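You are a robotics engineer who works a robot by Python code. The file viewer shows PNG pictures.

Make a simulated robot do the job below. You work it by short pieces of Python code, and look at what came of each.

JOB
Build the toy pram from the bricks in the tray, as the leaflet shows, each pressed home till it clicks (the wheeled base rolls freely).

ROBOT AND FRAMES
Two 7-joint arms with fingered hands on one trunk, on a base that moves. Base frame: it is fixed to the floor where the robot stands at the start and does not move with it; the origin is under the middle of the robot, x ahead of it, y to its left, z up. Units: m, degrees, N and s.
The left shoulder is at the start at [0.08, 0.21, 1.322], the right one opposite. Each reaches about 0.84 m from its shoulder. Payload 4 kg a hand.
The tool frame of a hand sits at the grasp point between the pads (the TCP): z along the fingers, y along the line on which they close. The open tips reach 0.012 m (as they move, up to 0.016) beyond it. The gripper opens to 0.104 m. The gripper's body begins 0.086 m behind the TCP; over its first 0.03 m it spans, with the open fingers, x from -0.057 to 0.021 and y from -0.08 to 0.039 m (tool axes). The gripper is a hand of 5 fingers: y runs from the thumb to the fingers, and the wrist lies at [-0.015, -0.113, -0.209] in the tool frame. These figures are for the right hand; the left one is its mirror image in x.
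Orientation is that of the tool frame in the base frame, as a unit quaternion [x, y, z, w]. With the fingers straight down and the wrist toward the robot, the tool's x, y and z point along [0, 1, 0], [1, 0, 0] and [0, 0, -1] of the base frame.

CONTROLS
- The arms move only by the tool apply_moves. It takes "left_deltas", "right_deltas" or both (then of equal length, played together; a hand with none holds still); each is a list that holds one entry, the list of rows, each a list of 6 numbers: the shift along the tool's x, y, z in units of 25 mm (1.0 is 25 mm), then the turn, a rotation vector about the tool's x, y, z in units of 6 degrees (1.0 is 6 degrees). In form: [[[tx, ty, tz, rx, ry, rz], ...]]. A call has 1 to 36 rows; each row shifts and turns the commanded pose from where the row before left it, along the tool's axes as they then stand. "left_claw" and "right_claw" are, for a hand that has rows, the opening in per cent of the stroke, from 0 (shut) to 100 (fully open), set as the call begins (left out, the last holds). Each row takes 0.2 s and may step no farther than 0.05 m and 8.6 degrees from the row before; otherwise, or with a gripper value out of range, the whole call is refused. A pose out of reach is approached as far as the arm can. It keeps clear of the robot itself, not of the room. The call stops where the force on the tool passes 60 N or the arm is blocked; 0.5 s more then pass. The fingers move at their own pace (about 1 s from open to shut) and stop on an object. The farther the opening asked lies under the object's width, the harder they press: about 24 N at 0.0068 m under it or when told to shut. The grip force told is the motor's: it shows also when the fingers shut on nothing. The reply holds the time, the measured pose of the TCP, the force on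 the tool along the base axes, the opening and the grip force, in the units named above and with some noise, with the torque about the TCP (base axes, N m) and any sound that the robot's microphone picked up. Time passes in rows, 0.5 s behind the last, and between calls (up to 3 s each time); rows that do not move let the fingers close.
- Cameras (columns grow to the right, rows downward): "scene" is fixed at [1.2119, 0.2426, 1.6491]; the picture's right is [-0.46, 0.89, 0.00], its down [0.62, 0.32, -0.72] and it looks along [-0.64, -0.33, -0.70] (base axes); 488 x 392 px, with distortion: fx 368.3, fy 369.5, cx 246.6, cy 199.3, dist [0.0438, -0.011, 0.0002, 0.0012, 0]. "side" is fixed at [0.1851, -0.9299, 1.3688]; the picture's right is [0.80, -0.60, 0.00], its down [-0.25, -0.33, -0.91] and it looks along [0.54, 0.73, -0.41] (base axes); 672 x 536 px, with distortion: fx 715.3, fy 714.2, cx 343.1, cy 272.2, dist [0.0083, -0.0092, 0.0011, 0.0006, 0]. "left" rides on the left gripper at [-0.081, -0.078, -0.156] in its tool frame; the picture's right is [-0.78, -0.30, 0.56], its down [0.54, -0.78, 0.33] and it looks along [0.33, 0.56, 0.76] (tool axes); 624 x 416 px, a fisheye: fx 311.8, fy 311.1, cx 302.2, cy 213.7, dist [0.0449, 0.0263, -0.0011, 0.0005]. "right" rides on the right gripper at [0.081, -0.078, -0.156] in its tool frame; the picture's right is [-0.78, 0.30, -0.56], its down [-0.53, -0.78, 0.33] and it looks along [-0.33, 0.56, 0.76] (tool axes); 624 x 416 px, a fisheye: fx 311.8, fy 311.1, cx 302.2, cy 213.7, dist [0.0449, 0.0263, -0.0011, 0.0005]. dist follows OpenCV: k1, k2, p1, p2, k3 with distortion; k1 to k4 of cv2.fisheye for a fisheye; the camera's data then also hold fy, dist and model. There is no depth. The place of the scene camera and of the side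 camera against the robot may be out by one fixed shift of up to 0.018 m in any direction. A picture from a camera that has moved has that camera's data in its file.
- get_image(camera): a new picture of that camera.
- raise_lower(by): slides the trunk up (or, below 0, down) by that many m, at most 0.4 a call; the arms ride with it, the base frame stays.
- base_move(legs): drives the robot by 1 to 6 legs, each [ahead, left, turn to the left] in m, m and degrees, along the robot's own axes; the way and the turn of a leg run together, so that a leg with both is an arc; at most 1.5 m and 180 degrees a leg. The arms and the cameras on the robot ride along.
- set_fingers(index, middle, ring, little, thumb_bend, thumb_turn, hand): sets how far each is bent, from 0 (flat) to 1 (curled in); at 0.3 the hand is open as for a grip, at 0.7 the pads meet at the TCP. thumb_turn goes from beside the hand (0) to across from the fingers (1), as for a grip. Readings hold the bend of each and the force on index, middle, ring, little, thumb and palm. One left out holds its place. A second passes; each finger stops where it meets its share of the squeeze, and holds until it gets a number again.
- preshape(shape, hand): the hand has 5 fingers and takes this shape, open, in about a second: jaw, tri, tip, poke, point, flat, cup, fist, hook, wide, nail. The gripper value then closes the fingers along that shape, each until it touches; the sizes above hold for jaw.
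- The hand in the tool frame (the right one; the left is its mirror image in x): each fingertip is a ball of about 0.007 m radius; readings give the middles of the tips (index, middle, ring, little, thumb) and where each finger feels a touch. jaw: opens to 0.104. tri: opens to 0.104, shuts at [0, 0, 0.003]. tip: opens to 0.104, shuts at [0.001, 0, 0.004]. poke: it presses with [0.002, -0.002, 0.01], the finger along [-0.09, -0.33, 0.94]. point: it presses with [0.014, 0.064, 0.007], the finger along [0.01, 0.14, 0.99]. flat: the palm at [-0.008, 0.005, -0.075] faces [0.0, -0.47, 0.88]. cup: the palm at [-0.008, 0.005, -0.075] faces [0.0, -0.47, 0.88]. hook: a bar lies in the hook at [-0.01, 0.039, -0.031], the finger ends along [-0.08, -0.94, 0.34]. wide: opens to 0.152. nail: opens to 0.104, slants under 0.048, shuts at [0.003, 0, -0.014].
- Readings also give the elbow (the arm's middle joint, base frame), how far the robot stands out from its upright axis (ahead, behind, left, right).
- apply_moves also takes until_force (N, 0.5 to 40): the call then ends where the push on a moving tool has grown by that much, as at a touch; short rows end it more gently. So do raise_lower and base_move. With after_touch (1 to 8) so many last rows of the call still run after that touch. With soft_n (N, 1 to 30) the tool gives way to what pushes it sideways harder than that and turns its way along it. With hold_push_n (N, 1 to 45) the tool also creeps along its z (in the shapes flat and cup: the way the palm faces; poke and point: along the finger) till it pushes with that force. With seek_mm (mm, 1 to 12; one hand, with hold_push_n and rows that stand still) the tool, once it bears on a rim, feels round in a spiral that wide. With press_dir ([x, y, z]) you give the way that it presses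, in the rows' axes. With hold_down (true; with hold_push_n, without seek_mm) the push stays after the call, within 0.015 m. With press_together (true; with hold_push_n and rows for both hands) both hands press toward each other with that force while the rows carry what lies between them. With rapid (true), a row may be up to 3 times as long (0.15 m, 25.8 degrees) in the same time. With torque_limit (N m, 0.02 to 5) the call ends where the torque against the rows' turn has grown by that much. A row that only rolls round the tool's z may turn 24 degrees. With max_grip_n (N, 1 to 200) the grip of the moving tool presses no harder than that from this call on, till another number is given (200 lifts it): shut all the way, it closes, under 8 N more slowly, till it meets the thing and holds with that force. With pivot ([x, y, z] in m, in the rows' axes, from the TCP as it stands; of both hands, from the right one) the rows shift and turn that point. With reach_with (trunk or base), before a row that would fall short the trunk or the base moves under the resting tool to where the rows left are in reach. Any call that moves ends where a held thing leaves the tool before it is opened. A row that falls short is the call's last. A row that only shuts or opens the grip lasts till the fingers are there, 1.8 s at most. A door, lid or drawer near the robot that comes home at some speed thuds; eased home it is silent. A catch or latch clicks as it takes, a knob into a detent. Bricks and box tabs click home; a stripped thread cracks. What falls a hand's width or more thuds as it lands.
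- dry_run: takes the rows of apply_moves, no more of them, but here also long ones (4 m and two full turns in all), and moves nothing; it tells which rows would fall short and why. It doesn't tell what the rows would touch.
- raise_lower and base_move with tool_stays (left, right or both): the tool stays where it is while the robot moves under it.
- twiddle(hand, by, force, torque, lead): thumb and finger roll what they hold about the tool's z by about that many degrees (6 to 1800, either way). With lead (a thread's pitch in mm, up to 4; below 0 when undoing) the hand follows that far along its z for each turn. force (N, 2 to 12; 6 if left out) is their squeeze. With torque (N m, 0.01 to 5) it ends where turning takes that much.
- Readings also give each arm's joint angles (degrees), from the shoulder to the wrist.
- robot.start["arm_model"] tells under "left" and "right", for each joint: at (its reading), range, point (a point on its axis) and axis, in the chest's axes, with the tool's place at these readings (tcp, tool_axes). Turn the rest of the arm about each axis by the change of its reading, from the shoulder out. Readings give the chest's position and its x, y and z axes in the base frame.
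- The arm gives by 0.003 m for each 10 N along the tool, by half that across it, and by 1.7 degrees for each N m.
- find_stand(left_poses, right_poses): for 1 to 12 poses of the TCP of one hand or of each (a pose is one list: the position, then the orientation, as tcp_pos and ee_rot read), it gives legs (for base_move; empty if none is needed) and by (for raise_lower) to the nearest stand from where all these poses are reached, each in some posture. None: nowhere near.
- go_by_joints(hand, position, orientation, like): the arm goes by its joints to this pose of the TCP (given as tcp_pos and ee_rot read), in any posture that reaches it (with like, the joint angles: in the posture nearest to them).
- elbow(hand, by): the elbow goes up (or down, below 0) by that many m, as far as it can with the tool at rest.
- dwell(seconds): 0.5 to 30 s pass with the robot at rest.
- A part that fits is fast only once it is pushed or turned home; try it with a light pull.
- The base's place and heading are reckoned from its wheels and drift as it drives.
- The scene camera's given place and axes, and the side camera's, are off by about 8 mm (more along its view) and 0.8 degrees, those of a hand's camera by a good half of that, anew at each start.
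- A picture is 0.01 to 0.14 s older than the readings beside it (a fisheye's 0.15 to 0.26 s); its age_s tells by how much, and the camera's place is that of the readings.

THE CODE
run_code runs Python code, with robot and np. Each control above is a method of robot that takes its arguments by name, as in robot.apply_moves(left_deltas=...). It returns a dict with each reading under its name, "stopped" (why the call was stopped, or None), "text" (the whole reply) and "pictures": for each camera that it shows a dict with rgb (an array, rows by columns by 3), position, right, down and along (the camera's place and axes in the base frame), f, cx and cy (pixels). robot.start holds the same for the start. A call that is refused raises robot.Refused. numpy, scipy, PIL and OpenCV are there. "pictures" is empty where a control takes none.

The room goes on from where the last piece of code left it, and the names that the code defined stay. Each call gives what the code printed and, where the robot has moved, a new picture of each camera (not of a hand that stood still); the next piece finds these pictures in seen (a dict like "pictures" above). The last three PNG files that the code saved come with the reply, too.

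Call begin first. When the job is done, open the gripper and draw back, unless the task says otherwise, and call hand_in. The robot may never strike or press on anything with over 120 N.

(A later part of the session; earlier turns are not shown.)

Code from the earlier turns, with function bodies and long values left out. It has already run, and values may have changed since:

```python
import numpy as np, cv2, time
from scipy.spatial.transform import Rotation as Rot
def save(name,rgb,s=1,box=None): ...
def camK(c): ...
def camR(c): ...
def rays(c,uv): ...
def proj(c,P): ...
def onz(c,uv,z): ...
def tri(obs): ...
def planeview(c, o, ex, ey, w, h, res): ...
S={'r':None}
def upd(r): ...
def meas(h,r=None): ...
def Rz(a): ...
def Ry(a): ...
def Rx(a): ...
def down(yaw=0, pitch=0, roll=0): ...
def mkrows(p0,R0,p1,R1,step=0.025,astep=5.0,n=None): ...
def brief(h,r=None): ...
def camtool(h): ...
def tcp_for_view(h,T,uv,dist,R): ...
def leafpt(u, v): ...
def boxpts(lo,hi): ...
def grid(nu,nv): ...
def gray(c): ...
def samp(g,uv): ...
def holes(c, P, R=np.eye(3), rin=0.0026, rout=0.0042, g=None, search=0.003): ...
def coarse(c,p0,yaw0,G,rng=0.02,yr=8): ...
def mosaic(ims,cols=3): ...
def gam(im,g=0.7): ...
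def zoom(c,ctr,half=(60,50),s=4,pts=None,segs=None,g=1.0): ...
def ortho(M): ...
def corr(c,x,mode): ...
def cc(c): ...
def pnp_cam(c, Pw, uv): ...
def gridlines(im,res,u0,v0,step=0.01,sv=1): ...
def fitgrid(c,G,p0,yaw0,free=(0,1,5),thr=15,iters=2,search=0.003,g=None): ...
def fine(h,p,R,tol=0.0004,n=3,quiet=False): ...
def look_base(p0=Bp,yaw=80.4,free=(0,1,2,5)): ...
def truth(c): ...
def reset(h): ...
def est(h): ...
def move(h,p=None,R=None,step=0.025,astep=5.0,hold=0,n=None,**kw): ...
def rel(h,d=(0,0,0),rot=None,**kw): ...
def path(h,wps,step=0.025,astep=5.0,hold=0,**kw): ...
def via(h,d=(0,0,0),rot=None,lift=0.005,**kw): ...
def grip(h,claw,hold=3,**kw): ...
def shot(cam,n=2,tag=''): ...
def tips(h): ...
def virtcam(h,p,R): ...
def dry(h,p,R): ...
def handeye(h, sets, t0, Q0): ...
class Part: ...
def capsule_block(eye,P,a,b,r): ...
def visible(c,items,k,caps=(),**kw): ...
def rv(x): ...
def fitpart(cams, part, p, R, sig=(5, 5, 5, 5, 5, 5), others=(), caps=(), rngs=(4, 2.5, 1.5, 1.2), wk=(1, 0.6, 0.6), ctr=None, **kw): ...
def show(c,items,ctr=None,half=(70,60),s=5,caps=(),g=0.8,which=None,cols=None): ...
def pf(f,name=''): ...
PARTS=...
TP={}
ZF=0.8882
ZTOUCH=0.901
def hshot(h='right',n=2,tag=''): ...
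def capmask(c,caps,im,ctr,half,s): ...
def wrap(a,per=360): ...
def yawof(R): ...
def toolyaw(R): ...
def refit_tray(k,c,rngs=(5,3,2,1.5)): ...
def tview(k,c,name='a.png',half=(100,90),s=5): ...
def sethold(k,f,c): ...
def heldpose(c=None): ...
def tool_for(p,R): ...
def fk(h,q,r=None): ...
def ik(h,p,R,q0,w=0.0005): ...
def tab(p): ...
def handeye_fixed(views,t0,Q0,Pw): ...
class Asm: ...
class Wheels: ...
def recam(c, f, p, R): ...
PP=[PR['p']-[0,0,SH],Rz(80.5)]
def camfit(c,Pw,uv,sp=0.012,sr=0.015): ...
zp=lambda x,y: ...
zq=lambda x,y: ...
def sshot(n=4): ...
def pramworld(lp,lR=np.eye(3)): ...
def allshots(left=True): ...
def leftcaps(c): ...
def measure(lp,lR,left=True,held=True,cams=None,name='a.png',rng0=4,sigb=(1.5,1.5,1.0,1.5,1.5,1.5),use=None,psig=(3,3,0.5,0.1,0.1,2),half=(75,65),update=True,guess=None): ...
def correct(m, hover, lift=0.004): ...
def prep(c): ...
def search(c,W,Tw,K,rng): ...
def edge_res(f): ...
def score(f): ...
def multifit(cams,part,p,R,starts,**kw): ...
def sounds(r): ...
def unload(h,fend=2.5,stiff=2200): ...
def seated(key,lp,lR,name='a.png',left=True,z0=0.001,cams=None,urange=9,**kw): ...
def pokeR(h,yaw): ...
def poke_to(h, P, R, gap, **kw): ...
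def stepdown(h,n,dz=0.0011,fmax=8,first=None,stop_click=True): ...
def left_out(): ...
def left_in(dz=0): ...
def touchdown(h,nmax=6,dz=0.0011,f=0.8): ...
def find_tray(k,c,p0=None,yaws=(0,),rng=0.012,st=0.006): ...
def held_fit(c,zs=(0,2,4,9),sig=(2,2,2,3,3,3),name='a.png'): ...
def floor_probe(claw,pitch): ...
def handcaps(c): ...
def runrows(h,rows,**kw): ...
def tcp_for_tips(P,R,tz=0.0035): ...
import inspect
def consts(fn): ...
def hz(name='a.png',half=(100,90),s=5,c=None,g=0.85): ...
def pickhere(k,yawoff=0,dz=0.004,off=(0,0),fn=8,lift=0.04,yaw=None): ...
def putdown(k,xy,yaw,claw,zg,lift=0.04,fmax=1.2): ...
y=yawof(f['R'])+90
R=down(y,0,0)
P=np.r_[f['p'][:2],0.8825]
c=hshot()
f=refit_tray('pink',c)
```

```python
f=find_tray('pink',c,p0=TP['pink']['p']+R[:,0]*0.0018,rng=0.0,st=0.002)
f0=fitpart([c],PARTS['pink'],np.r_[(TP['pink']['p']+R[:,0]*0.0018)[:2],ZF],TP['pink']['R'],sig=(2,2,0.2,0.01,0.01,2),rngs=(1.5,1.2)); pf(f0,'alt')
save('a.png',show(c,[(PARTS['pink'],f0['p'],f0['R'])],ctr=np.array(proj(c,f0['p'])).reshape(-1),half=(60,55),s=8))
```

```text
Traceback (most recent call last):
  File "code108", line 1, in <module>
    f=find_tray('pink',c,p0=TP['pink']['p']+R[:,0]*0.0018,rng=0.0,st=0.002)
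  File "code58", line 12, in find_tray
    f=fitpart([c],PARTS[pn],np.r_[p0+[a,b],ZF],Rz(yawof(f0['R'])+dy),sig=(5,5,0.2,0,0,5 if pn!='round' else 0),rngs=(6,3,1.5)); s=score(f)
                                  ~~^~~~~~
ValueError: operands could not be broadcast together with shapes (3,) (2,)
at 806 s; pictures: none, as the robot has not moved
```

```python
f0=fitpart([c],PARTS['pink'],np.r_[(TP['pink']['p']+R[:,0]*0.0018)[:2],ZF],TP['pink']['R'],sig=(2,2,0.2,0,0,2),rngs=(1.5,1.2)); pf(f0,'alt')
save('a.png',show(c,[(PARTS['pink'],f0['p'],f0['R'])],ctr=np.array(proj(c,f0['p'])).reshape(-1),half=(60,55),s=8))
```

```text
alt p [0.8958 0.0336 0.8882] yaw -50.23 tilt [ 0. -0.] sd [0.12 0.07 0.19 0.   0.   0.18] rms 0.14 inl 0.99 n 134
at 806 s; pictures: a.png
```

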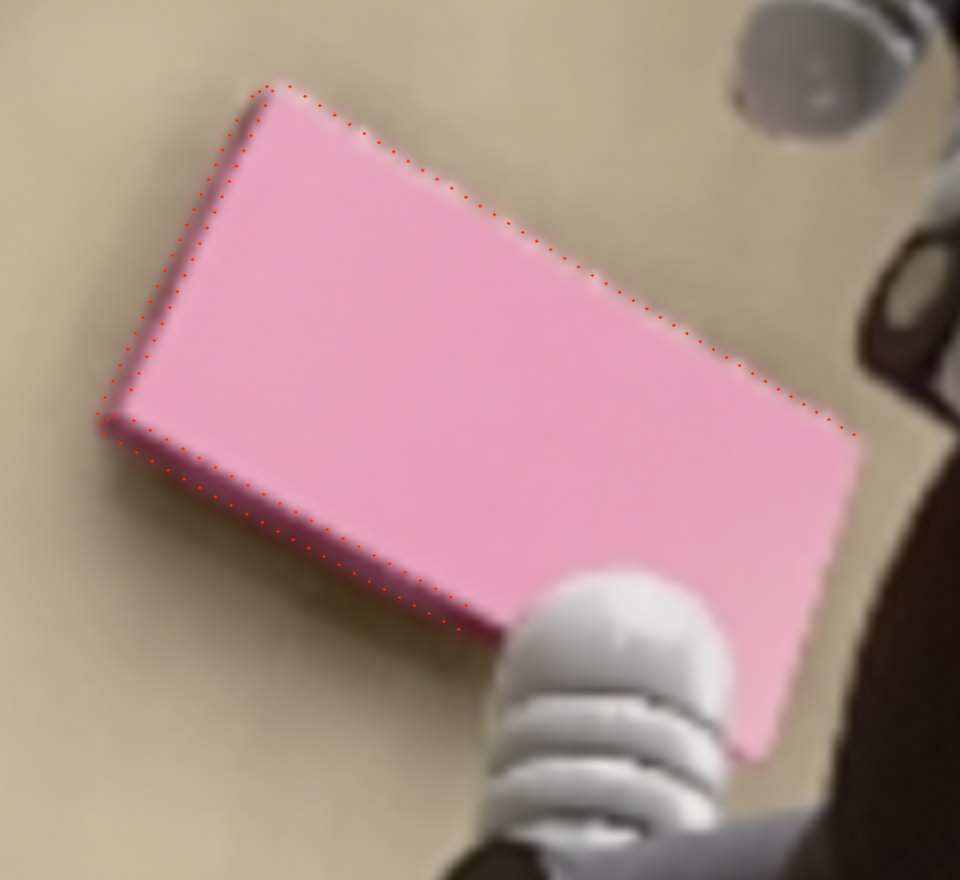

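```python
TP['pink']=f0
R=down(yawof(f0['R'])+90)
P=np.r_[f0['p'][:2],0.8825]-R[:,0]*0.0017
path('right',[(P+[0,0,0.018],R,0.004),(P+[0,0,0.010],R,0.004)],hold=1)
r=move('right',P+[0,0,0.003],R,step=0.003,hold=2,until_force=3)
touchdown('right',nmax=7,f=1.5)
print(S['r'].get('right_touch'),np.array(S['r']['right_fingertips'])[[0,4]].round(4))
c=hshot(); f=refit_tray('pink',c,rngs=(1.5,1.2)); tview('pink',c,half=(70,60),s=7)
```

```text
r p=[0.897  0.0332 0.8929] yaw=39.7 z=[-0.004  0.002 -1.   ] F=[0.0, 0.1, -0.3] M=[-0.03, -0.01, -0.01] w=0.0396 g=0.1 ff=[0.0, 0.1, 0.0, 0.0, 0.0, 0.0] | right joints allow a turn about the tool's z of: [110.0, -40.0]
r p=[0.8961 0.032  0.8863] yaw=39.7 z=[-0.004  0.002 -1.   ] F=[-0.3, 0.0, 0.6] M=[0.01, 0.0, -0.04] w=0.0396 g=0.2 ff=[0.0, 0.0, 0.0, 0.0, 0.1, 0.0] | right joints allow a turn about the tool's z of: [110.0, -30.0]
  z 0.8848 [0.27, -0.15, -0.32] [0.0, 0.1, 0.0, 0.1, 0.0, 0.1]
  z 0.8837 [0.05, -0.02, 0.33] [0.0, 0.0, 0.0, 0.1, 0.1, 0.1]
  z 0.8824 [-0.19, 0.35, 0.45] [1.4, 0.0, 0.0, 0.0, 0.0, 0.0]
[[0.0049, 0.0233, -0.0054], None, None, None, None] [[ 0.0022  0.0269 -0.0145]
 [ 0.0022 -0.0266 -0.0146]]
pink p [0.896  0.0334 0.8877] yaw -50.37 tilt [0. 0.] sd [0.21 0.08 0.33 0.   0.   0.24] rms 0.19 inl 0.98 n 118
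at 811 s; pictures: scene, right, side, a.png
```

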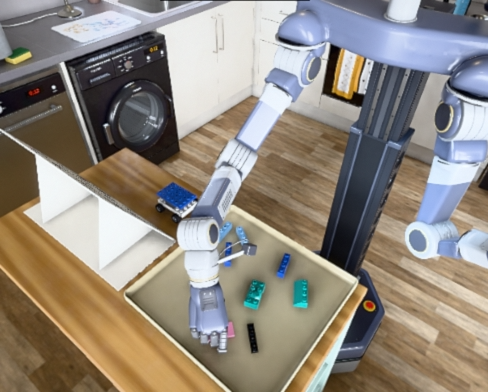

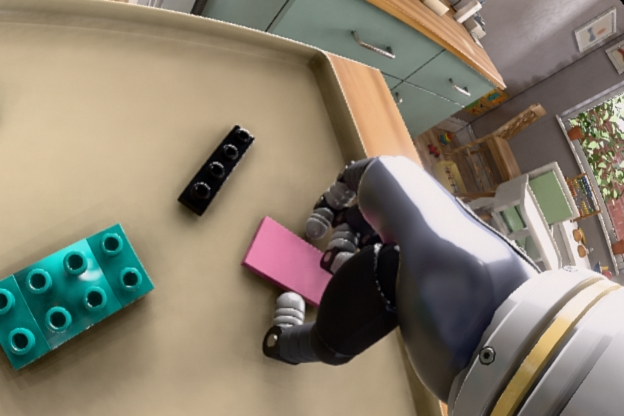

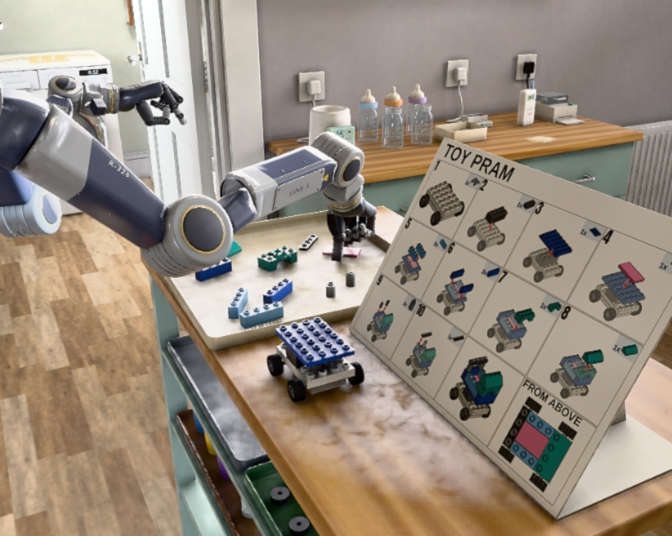

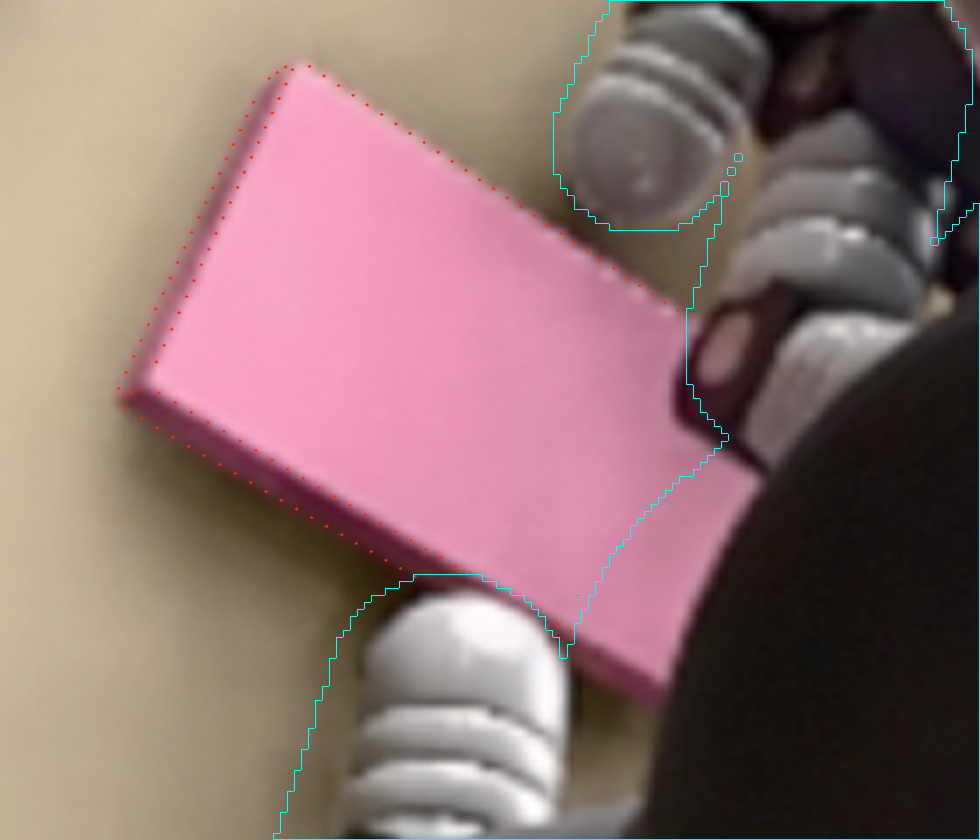

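```python
stepdown('right',2,dz=0.0011,fmax=2.0)
print(S['r'].get('right_touch'))
grip('right',0,hold=9,max_grip_n=5)
print(S['r'].get('right_touch'),np.array(S['r']['right_fingertips'])[[0,4]].round(4))
c=hshot(); f=refit_tray('pink',c,rngs=(2.5,1.5,1.2)); sethold('pink',f,c)
rel('right',[0,0,0.009],step=0.002,hold=3)
c=hshot(); held_fit(c)
```

```text
down 1.1 p [0.8971, 0.0321, 0.881] F [0.4  0.37 2.74] ff [2.7, 0.0, 0.0] tip [  1.3  26.8 -14.8] []
[[0.0054, 0.0228, -0.0063], None, None, None, None]
r p=[0.8978 0.032  0.8817] yaw=39.7 z=[-0.004  0.002 -1.   ] F=[-0.2, -0.5, 1.8] M=[0.02, 0.0, 0.01] w=0.0276 g=4.8 ff=[6.1, 0.0, 0.0, 0.0, 5.8, 0.0] | right joints allow a turn about the tool's z of: [110.0, -30.0]
[[0.0021, 0.0156, -0.0108], None, None, None, [-0.0006, -0.0157, -0.0103]] [[ 0.0029  0.0205 -0.0135]
 [ 0.0021 -0.0223 -0.0147]]
pink p [0.8969 0.034  0.8878] yaw -50.02 tilt [0. 0.] sd [0.22 0.09 0.34 0.   0.   0.25] rms 0.19 inl 0.98 n 108
held pink t [ 2.1   0.55 -6.12] long axis [-1.      0.005  -0.0036] up [ 0.0036 -0.0017 -1.    ]
r p=[0.8964 0.0321 0.889 ] yaw=39.7 z=[-0.004  0.002 -1.   ] F=[-0.8, 0.6, -0.6] M=[-0.01, 0.03, 0.0] w=0.0271 g=5.3 ff=[4.5, 0.1, 0.0, 0.0, 4.4, 0.0] | right joints allow a turn about the tool's z of: [110.0, -40.0]
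 p [0.8965 0.0341 0.8947] yaw -49.76 tilt [-1.92  2.38] sd [0.65 0.22 1.09 0.92 0.74 0.41] rms 0.16 inl 0.97 n 108
[59. 58. 58. 49. 61. 23.]
in tool [ 1.8  1.  -4.6] touch [[0.001, 0.0161, -0.0116], None, None, None, [0.0002, -0.0161, -0.0099]] tips [[2.9, 20.5, -13.5], [-8.1, -1.4, -57.2], [2.1, -22.3, -14.7]]
at 817 s; pictures: scene, right, side, a.png
```

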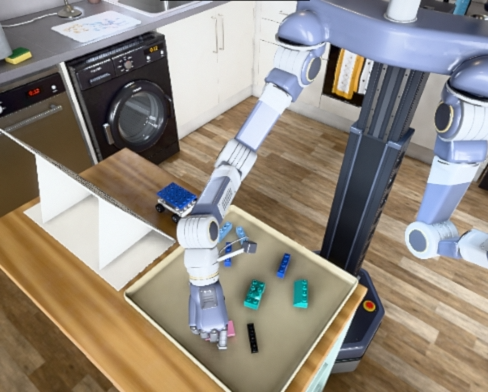

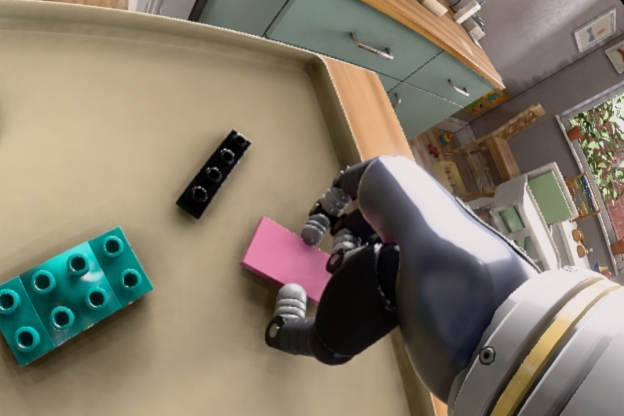

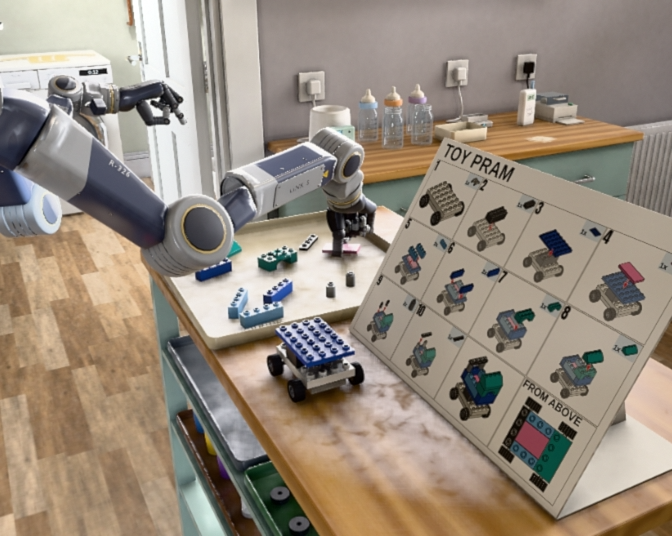

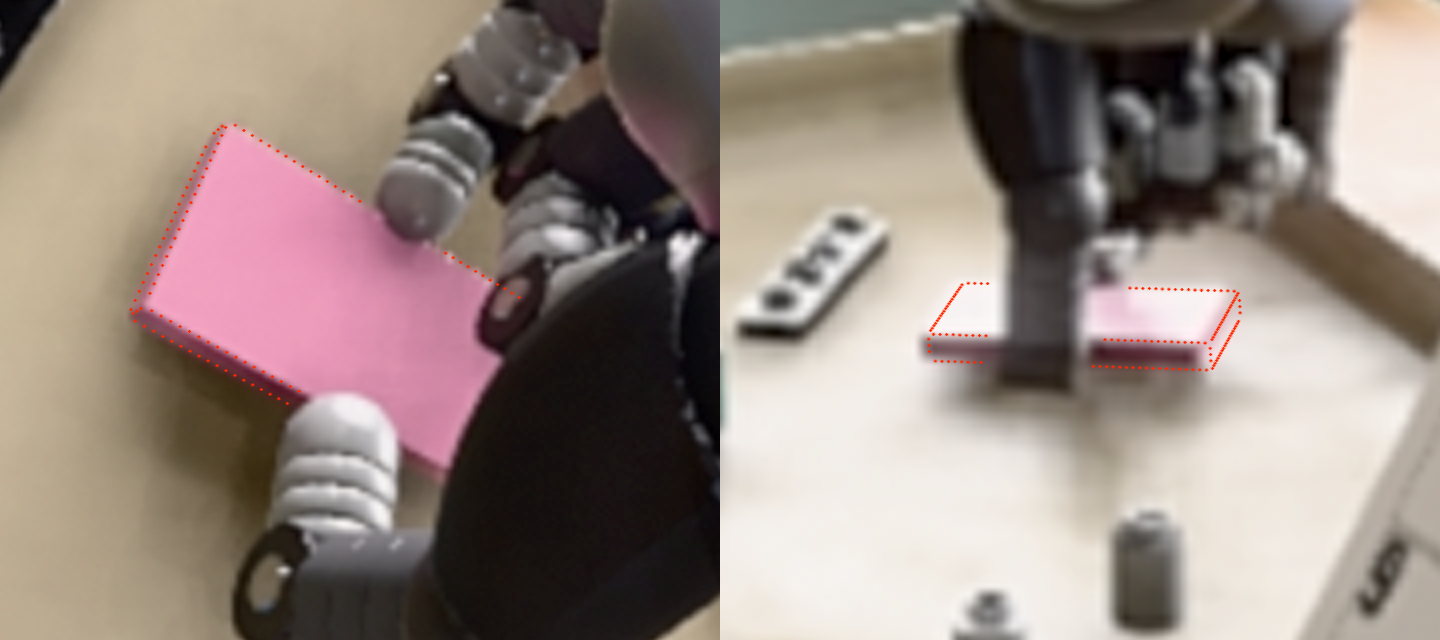

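```python
p0,R0=est('right')
path('right',[(p0+[0,0,0.05],R0,0.006),(np.array([0.77,-0.03,0.965]),down(5),0.012)],astep=3,hold=2)
print(S['r'].get('right_touch'))
r=upd(robot.raise_lower(by=0.07)); print(r['stopped'], r.get('trunk travel left'), [l for l in r['text'].split('\n') if 'trunk' in l])
r=upd(robot.base_move(legs=[[-0.055,-0.15,-0.3]])); print(r['stopped'],[l for l in r['text'].split('\n') if 'robot x' in l])
reset('right'); reset('left'); brief('right'); brief('left')
c=hshot(); held_fit(c)
```

```text
r p=[ 0.7693 -0.0312  0.9665] yaw=5.1 z=[ 0.001  0.001 -1.   ] F=[0.4, 0.1, -0.1] M=[0.03, 0.04, 0.04] w=0.0267 g=5.0 ff=[4.1, 0.0, 0.0, 0.0, 4.1, 0.0] | right joints allow a turn about the tool's z of: [180.0, -180.0]
[[0.0013, 0.0151, -0.0102], None, None, None, [0.0012, -0.0162, -0.0093]]
None None ['trunk travel left (down, up): [-0.698, 0.142]']
None ['robot x, y, heading: [0.1849, 0.0201, -10.3]']
r p=[ 0.6865 -0.1732  1.0374] yaw=4.5 z=[ 0.  0. -1.] F=[0.1, -0.3, 0.8] M=[-0.01, 0.04, 0.02] w=0.0267 g=4.8 ff=[4.7, 0.0, 0.0, 0.0, 4.6, 0.0]
l p=[0.7641 0.3945 1.1202] yaw=-10.8 z=[ 0.691 -0.134 -0.71 ] F=[0.4, -0.8, 0.7] M=[-0.01, 0.01, 0.0] w=0.0002 g=0.0 ff=[0.0, 0.0, 0.0, 0.0, 0.0, 0.0]
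 p [ 0.6867 -0.1712  1.0411] yaw -86.01 tilt [0.64 4.54] sd [0.69 0.29 1.2  0.85 0.96 0.44] rms 0.26 inl 0.85 n 106
[48. 44. 32. 52. 51. 24.]
in tool [ 2.   0.3 -3.7] touch [[-0.0002, 0.0145, -0.0103], None, None, None, [-0.0005, -0.0157, -0.0091]] tips [[2.7, 20.0, -14.2], [-8.1, -1.4, -57.2], [3.4, -21.9, -14.7]]
at 826 s; pictures: scene, right, left, side, a.png
```

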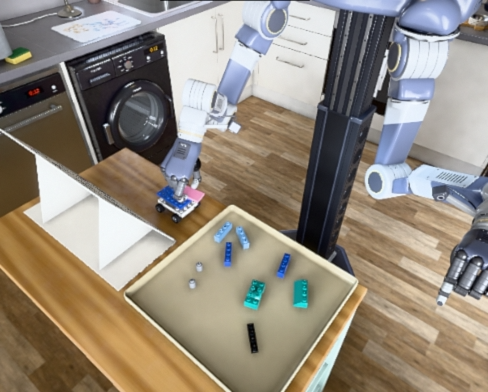

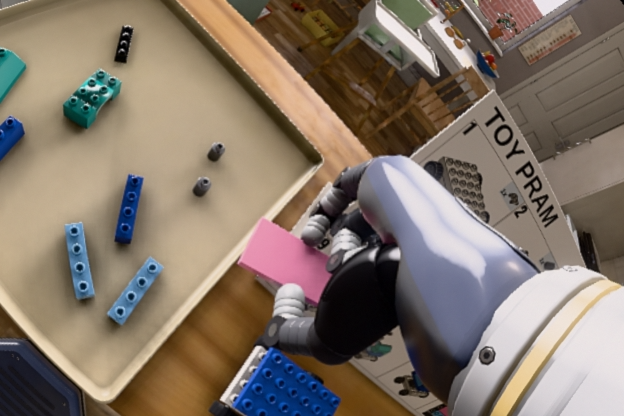

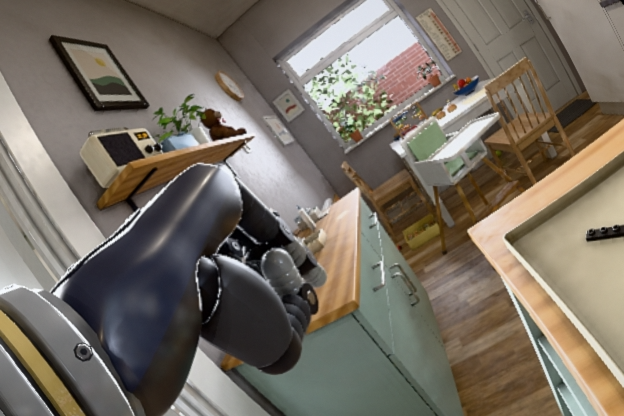

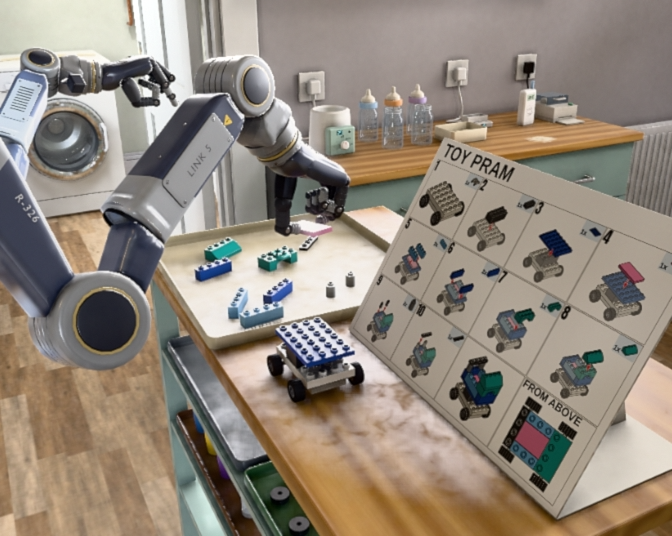

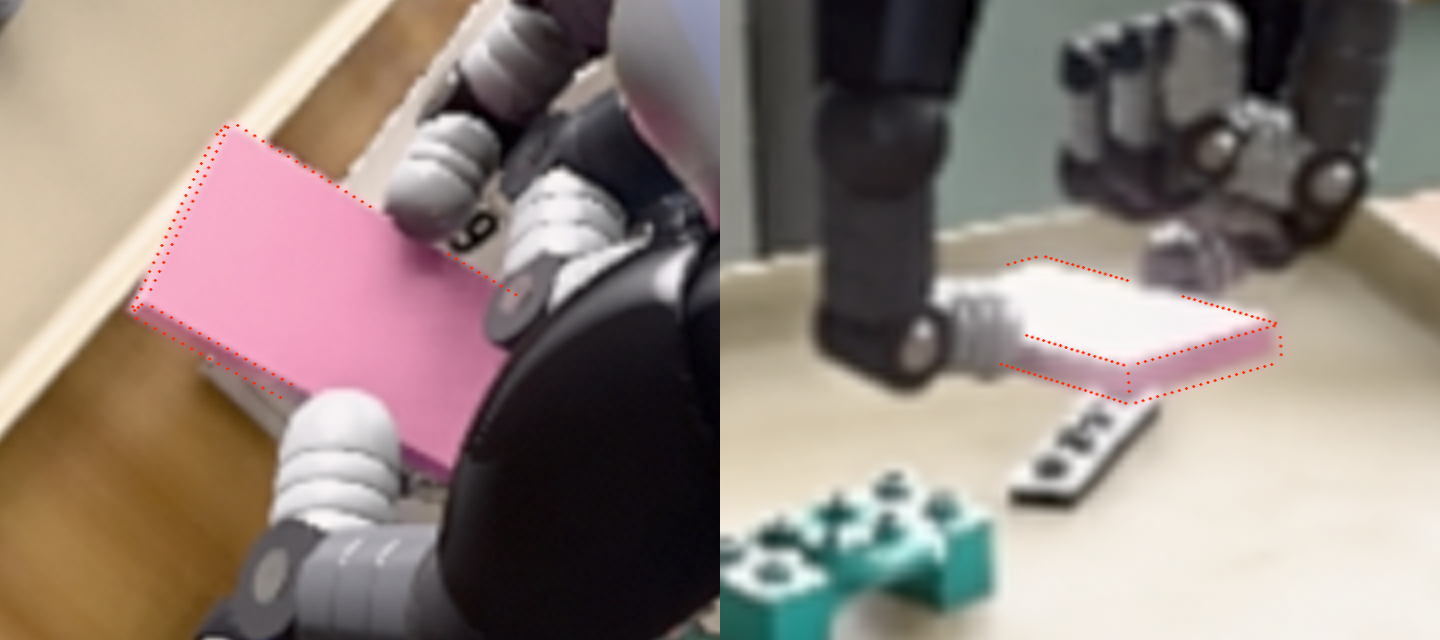

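```python
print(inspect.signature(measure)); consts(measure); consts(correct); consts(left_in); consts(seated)
lp=np.array([0,0,0.0256]); lR=Rz(180)
pw,Rw=pramworld(lp,lR)
tp,tR=tool_for(pw+[0,0,0.022],Rw)
print(tp,tR.round(3))
tR0=down(toolyaw(tR))
path('right',[(tp+[0,0,0.035],tR0,0.012),(tp,tR0,0.006)],astep=3,hold=2)
left_in()
m=measure(lp,lR,left=True,urange=6)
```

```text
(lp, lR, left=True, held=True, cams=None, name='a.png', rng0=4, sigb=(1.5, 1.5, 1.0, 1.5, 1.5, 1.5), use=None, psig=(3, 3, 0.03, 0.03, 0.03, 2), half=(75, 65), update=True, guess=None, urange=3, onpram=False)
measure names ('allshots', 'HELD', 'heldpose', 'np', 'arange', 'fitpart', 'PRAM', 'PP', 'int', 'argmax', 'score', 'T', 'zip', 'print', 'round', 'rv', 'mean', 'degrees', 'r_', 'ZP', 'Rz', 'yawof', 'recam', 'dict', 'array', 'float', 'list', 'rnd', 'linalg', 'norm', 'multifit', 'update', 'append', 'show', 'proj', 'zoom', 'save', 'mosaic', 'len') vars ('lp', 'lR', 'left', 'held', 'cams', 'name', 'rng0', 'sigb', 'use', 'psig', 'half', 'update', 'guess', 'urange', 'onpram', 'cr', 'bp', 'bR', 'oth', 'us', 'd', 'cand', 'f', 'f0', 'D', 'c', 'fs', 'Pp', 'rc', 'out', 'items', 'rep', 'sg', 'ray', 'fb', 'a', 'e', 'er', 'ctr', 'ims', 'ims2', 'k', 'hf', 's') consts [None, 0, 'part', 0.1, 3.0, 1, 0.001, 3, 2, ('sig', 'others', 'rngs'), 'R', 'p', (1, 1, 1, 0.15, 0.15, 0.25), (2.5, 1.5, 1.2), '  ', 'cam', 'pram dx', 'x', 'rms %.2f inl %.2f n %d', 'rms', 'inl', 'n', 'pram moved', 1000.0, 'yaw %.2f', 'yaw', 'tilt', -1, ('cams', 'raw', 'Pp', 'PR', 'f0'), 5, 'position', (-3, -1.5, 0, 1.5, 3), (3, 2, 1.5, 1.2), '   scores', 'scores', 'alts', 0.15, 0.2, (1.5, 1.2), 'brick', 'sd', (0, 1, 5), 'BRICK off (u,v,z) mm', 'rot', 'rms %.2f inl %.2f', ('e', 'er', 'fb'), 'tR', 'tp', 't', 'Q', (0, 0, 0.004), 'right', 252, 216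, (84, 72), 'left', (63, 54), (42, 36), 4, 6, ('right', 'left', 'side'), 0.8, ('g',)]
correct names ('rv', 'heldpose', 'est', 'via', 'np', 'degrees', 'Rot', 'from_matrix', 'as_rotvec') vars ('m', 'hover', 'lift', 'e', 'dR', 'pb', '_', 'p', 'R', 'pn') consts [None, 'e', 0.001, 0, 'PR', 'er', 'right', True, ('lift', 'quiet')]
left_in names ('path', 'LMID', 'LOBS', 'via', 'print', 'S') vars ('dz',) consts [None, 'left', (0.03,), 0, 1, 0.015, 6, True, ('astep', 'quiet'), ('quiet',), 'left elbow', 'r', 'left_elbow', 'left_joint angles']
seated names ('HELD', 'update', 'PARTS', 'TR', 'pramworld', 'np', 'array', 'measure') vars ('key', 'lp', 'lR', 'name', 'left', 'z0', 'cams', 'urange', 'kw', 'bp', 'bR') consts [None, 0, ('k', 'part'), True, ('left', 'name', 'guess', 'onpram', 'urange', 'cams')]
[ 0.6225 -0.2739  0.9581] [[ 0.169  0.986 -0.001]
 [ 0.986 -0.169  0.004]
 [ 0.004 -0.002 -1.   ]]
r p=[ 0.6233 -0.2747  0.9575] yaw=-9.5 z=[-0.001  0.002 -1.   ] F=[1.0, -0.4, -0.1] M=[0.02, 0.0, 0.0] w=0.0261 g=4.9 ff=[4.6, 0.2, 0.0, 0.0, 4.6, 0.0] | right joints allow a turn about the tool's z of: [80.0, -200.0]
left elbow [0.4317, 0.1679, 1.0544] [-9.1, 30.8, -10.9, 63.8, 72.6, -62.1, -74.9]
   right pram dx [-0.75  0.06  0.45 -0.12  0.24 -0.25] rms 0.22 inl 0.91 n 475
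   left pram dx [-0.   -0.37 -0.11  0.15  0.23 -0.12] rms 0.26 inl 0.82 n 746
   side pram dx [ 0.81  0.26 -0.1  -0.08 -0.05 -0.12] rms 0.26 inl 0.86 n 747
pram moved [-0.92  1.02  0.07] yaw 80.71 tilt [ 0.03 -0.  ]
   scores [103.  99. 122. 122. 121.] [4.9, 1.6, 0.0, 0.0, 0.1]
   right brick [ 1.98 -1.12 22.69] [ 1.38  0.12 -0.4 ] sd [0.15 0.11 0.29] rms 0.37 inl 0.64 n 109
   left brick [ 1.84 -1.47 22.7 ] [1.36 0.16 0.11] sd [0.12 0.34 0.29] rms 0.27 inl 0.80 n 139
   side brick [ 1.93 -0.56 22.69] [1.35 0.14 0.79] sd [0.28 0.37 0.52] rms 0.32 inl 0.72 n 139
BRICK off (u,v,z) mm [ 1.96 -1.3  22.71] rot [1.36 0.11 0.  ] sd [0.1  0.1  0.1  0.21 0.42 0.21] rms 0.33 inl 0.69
at 838 s; pictures: scene, right, left, side, a.png
```

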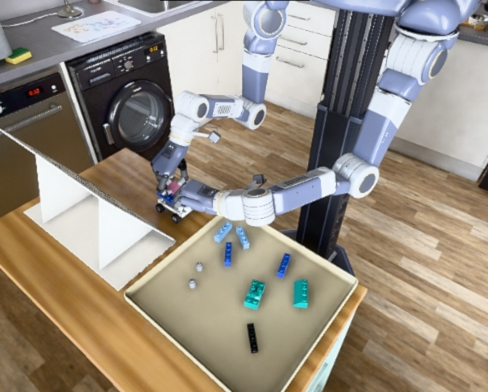

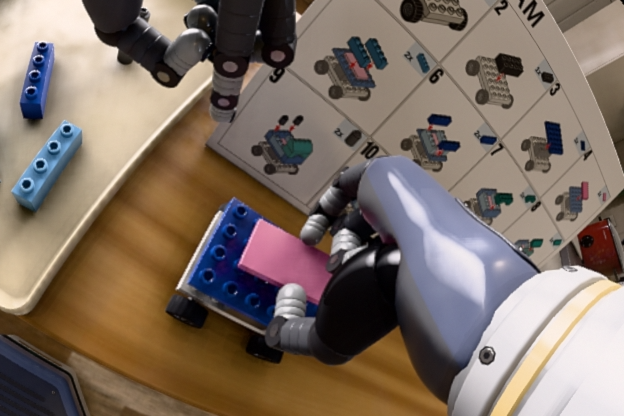

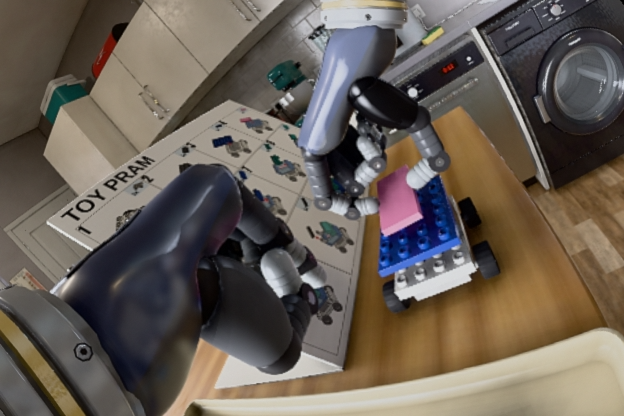

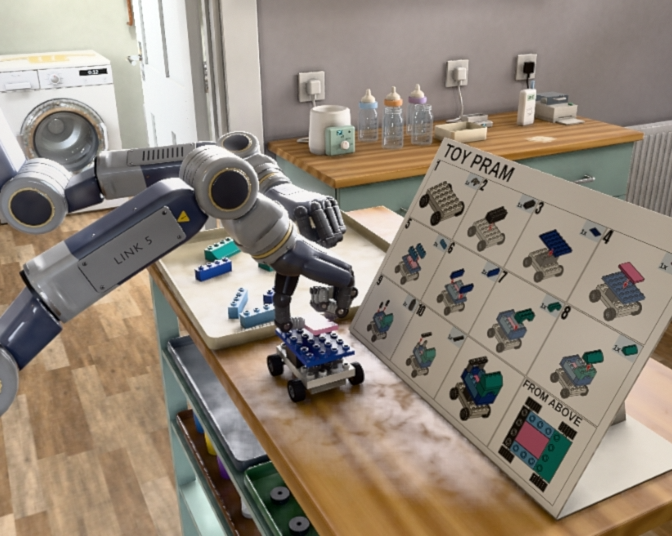

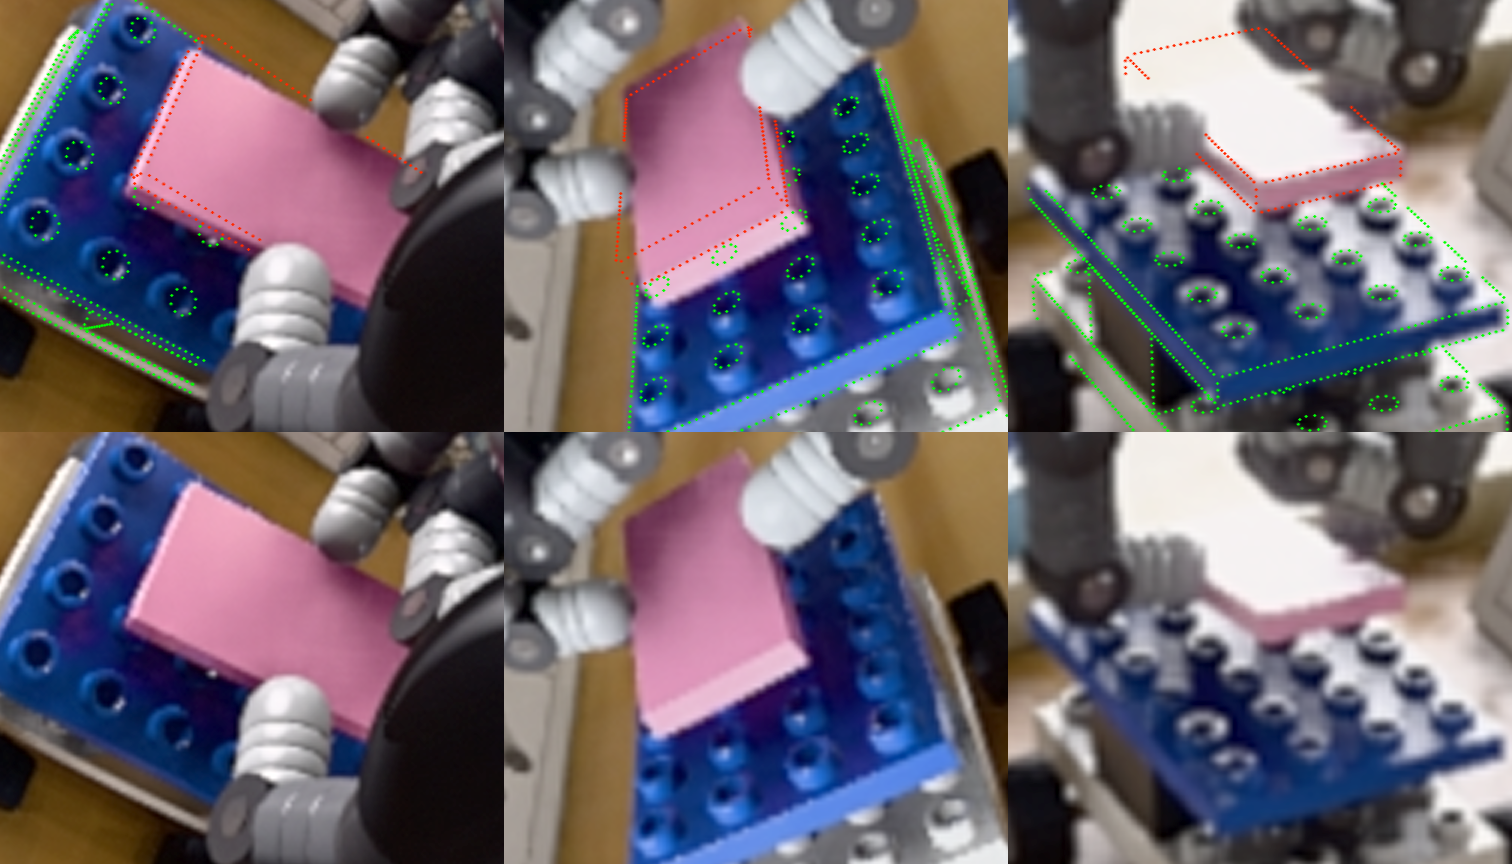

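```python
raw=m['raw']
pw,Rw=pramworld(lp,lR)
PRm=PP[1]
res_=[]
for t in (4,8,12):
    g=(pw+PRm@np.array([0.002,0,0.0205]), Rot.from_rotvec(PRm[:,1]*np.radians(t)).as_matrix()@Rw)
    mm=measure(lp,lR,cams=raw,guess=g,update=False,name='t%d.png'%t,sigb=(2,2,2,3,3,2))
    res_.append(mm)
print(S['r'].get('right_touch'),np.array(S['r']['right_fingertips'])[[0,4]].round(4))
```

```text
right pram dx [-0.72  0.15  0.45 -0.11  0.24 -0.29] rms 0.23 inl 0.90 n 485
   left pram dx [ 0.04 -0.28 -0.12  0.15  0.22 -0.16] rms 0.26 inl 0.82 n 714
   side pram dx [ 0.83  0.33 -0.09 -0.08 -0.04 -0.14] rms 0.26 inl 0.87 n 749
pram moved [-0.26  0.02  0.07] yaw 80.75 tilt [ 0.04 -0.  ]
   scores [220. 220. 220. 220. 219.] [0.0, 0.0, 0.0, 0.0, 0.0]
   right brick [ 0.02 -1.76 19.3 ] [2.08 7.19 0.98] sd [0.11 0.09 0.23] rms 0.25 inl 0.93 n 109
   left brick [-0.11 -1.51 19.33] [1.98 7.23 0.79] sd [0.09 0.31 0.23] rms 0.24 inl 0.91 n 143
   side brick [ 0.26 -1.27 19.35] [1.95 7.18 0.87] sd [0.23 0.38 0.5 ] rms 0.25 inl 0.85 n 130
BRICK off (u,v,z) mm [ 0.04 -1.56 19.35] rot [2.   7.18 0.74] sd [0.07 0.09 0.09 0.19 0.31 0.17] rms 0.27 inl 0.88
   right pram dx [-0.73  0.17  0.55 -0.12  0.24 -0.28] rms 0.23 inl 0.89 n 487
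   left pram dx [ 0.04 -0.27 -0.09  0.13  0.22 -0.15] rms 0.27 inl 0.81 n 720
   side pram dx [ 0.85  0.37 -0.12 -0.08 -0.03 -0.14] rms 0.27 inl 0.86 n 752
pram moved [-0.26  0.02  0.07] yaw 80.75 tilt [ 0.04 -0.  ]
   scores [192. 220. 220. 220. 180.] [1.4, 0.0, 0.0, 0.0, 1.1]
   right brick [ 0.03 -1.74 19.3 ] [2.13 7.19 0.97] sd [0.11 0.09 0.23] rms 0.25 inl 0.93 n 109
   left brick [-0.11 -1.5  19.33] [2.02 7.24 0.77] sd [0.09 0.31 0.23] rms 0.25 inl 0.90 n 142
   side brick [ 0.26 -1.27 19.35] [1.99 7.18 0.85] sd [0.23 0.38 0.5 ] rms 0.25 inl 0.85 n 130
BRICK off (u,v,z) mm [ 0.04 -1.54 19.35] rot [2.04 7.18 0.72] sd [0.07 0.09 0.09 0.19 0.31 0.17] rms 0.27 inl 0.89
   right pram dx [-0.74  0.16  0.55 -0.12  0.24 -0.29] rms 0.23 inl 0.89 n 487
   left pram dx [ 0.03 -0.23 -0.04  0.12  0.23 -0.14] rms 0.27 inl 0.80 n 723
   side pram dx [ 0.83  0.36 -0.11 -0.07 -0.03 -0.15] rms 0.27 inl 0.86 n 766
pram moved [-0.25  0.01  0.07] yaw 80.77 tilt [0.04 0.  ]
   scores [185. 186. 160. 151. 144.] [0.2, 0.0, 0.6, 4.3, 5.6]
   right brick [-0.27 -2.37 18.06] [ 1.48 10.07 -0.09] sd [0.11 0.1  0.23] rms 0.25 inl 0.86 n 110
   left brick [-1.97 -2.08 18.19] [ 1.44 10.19 -0.45] sd [0.09 0.5  0.24] rms 0.28 inl 0.86 n 146
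   side brick [-0.37 -2.22 18.06] [ 1.49 10.   -0.58] sd [0.25 0.39 0.56] rms 0.25 inl 0.88 n 131
BRICK off (u,v,z) mm [-0.25 -2.18 18.07] rot [ 1.47 10.04 -0.42] sd [0.09 0.11 0.15 0.32 0.33 0.19] rms 0.28 inl 0.84
[[0.0004, 0.0167, -0.0094], None, None, None, [-0.0007, -0.0159, -0.008]] [[ 0.003   0.0204 -0.013 ]
 [ 0.0019 -0.0221 -0.0151]]
at 838 s; pictures: t4.png, t8.png, t12.png
```

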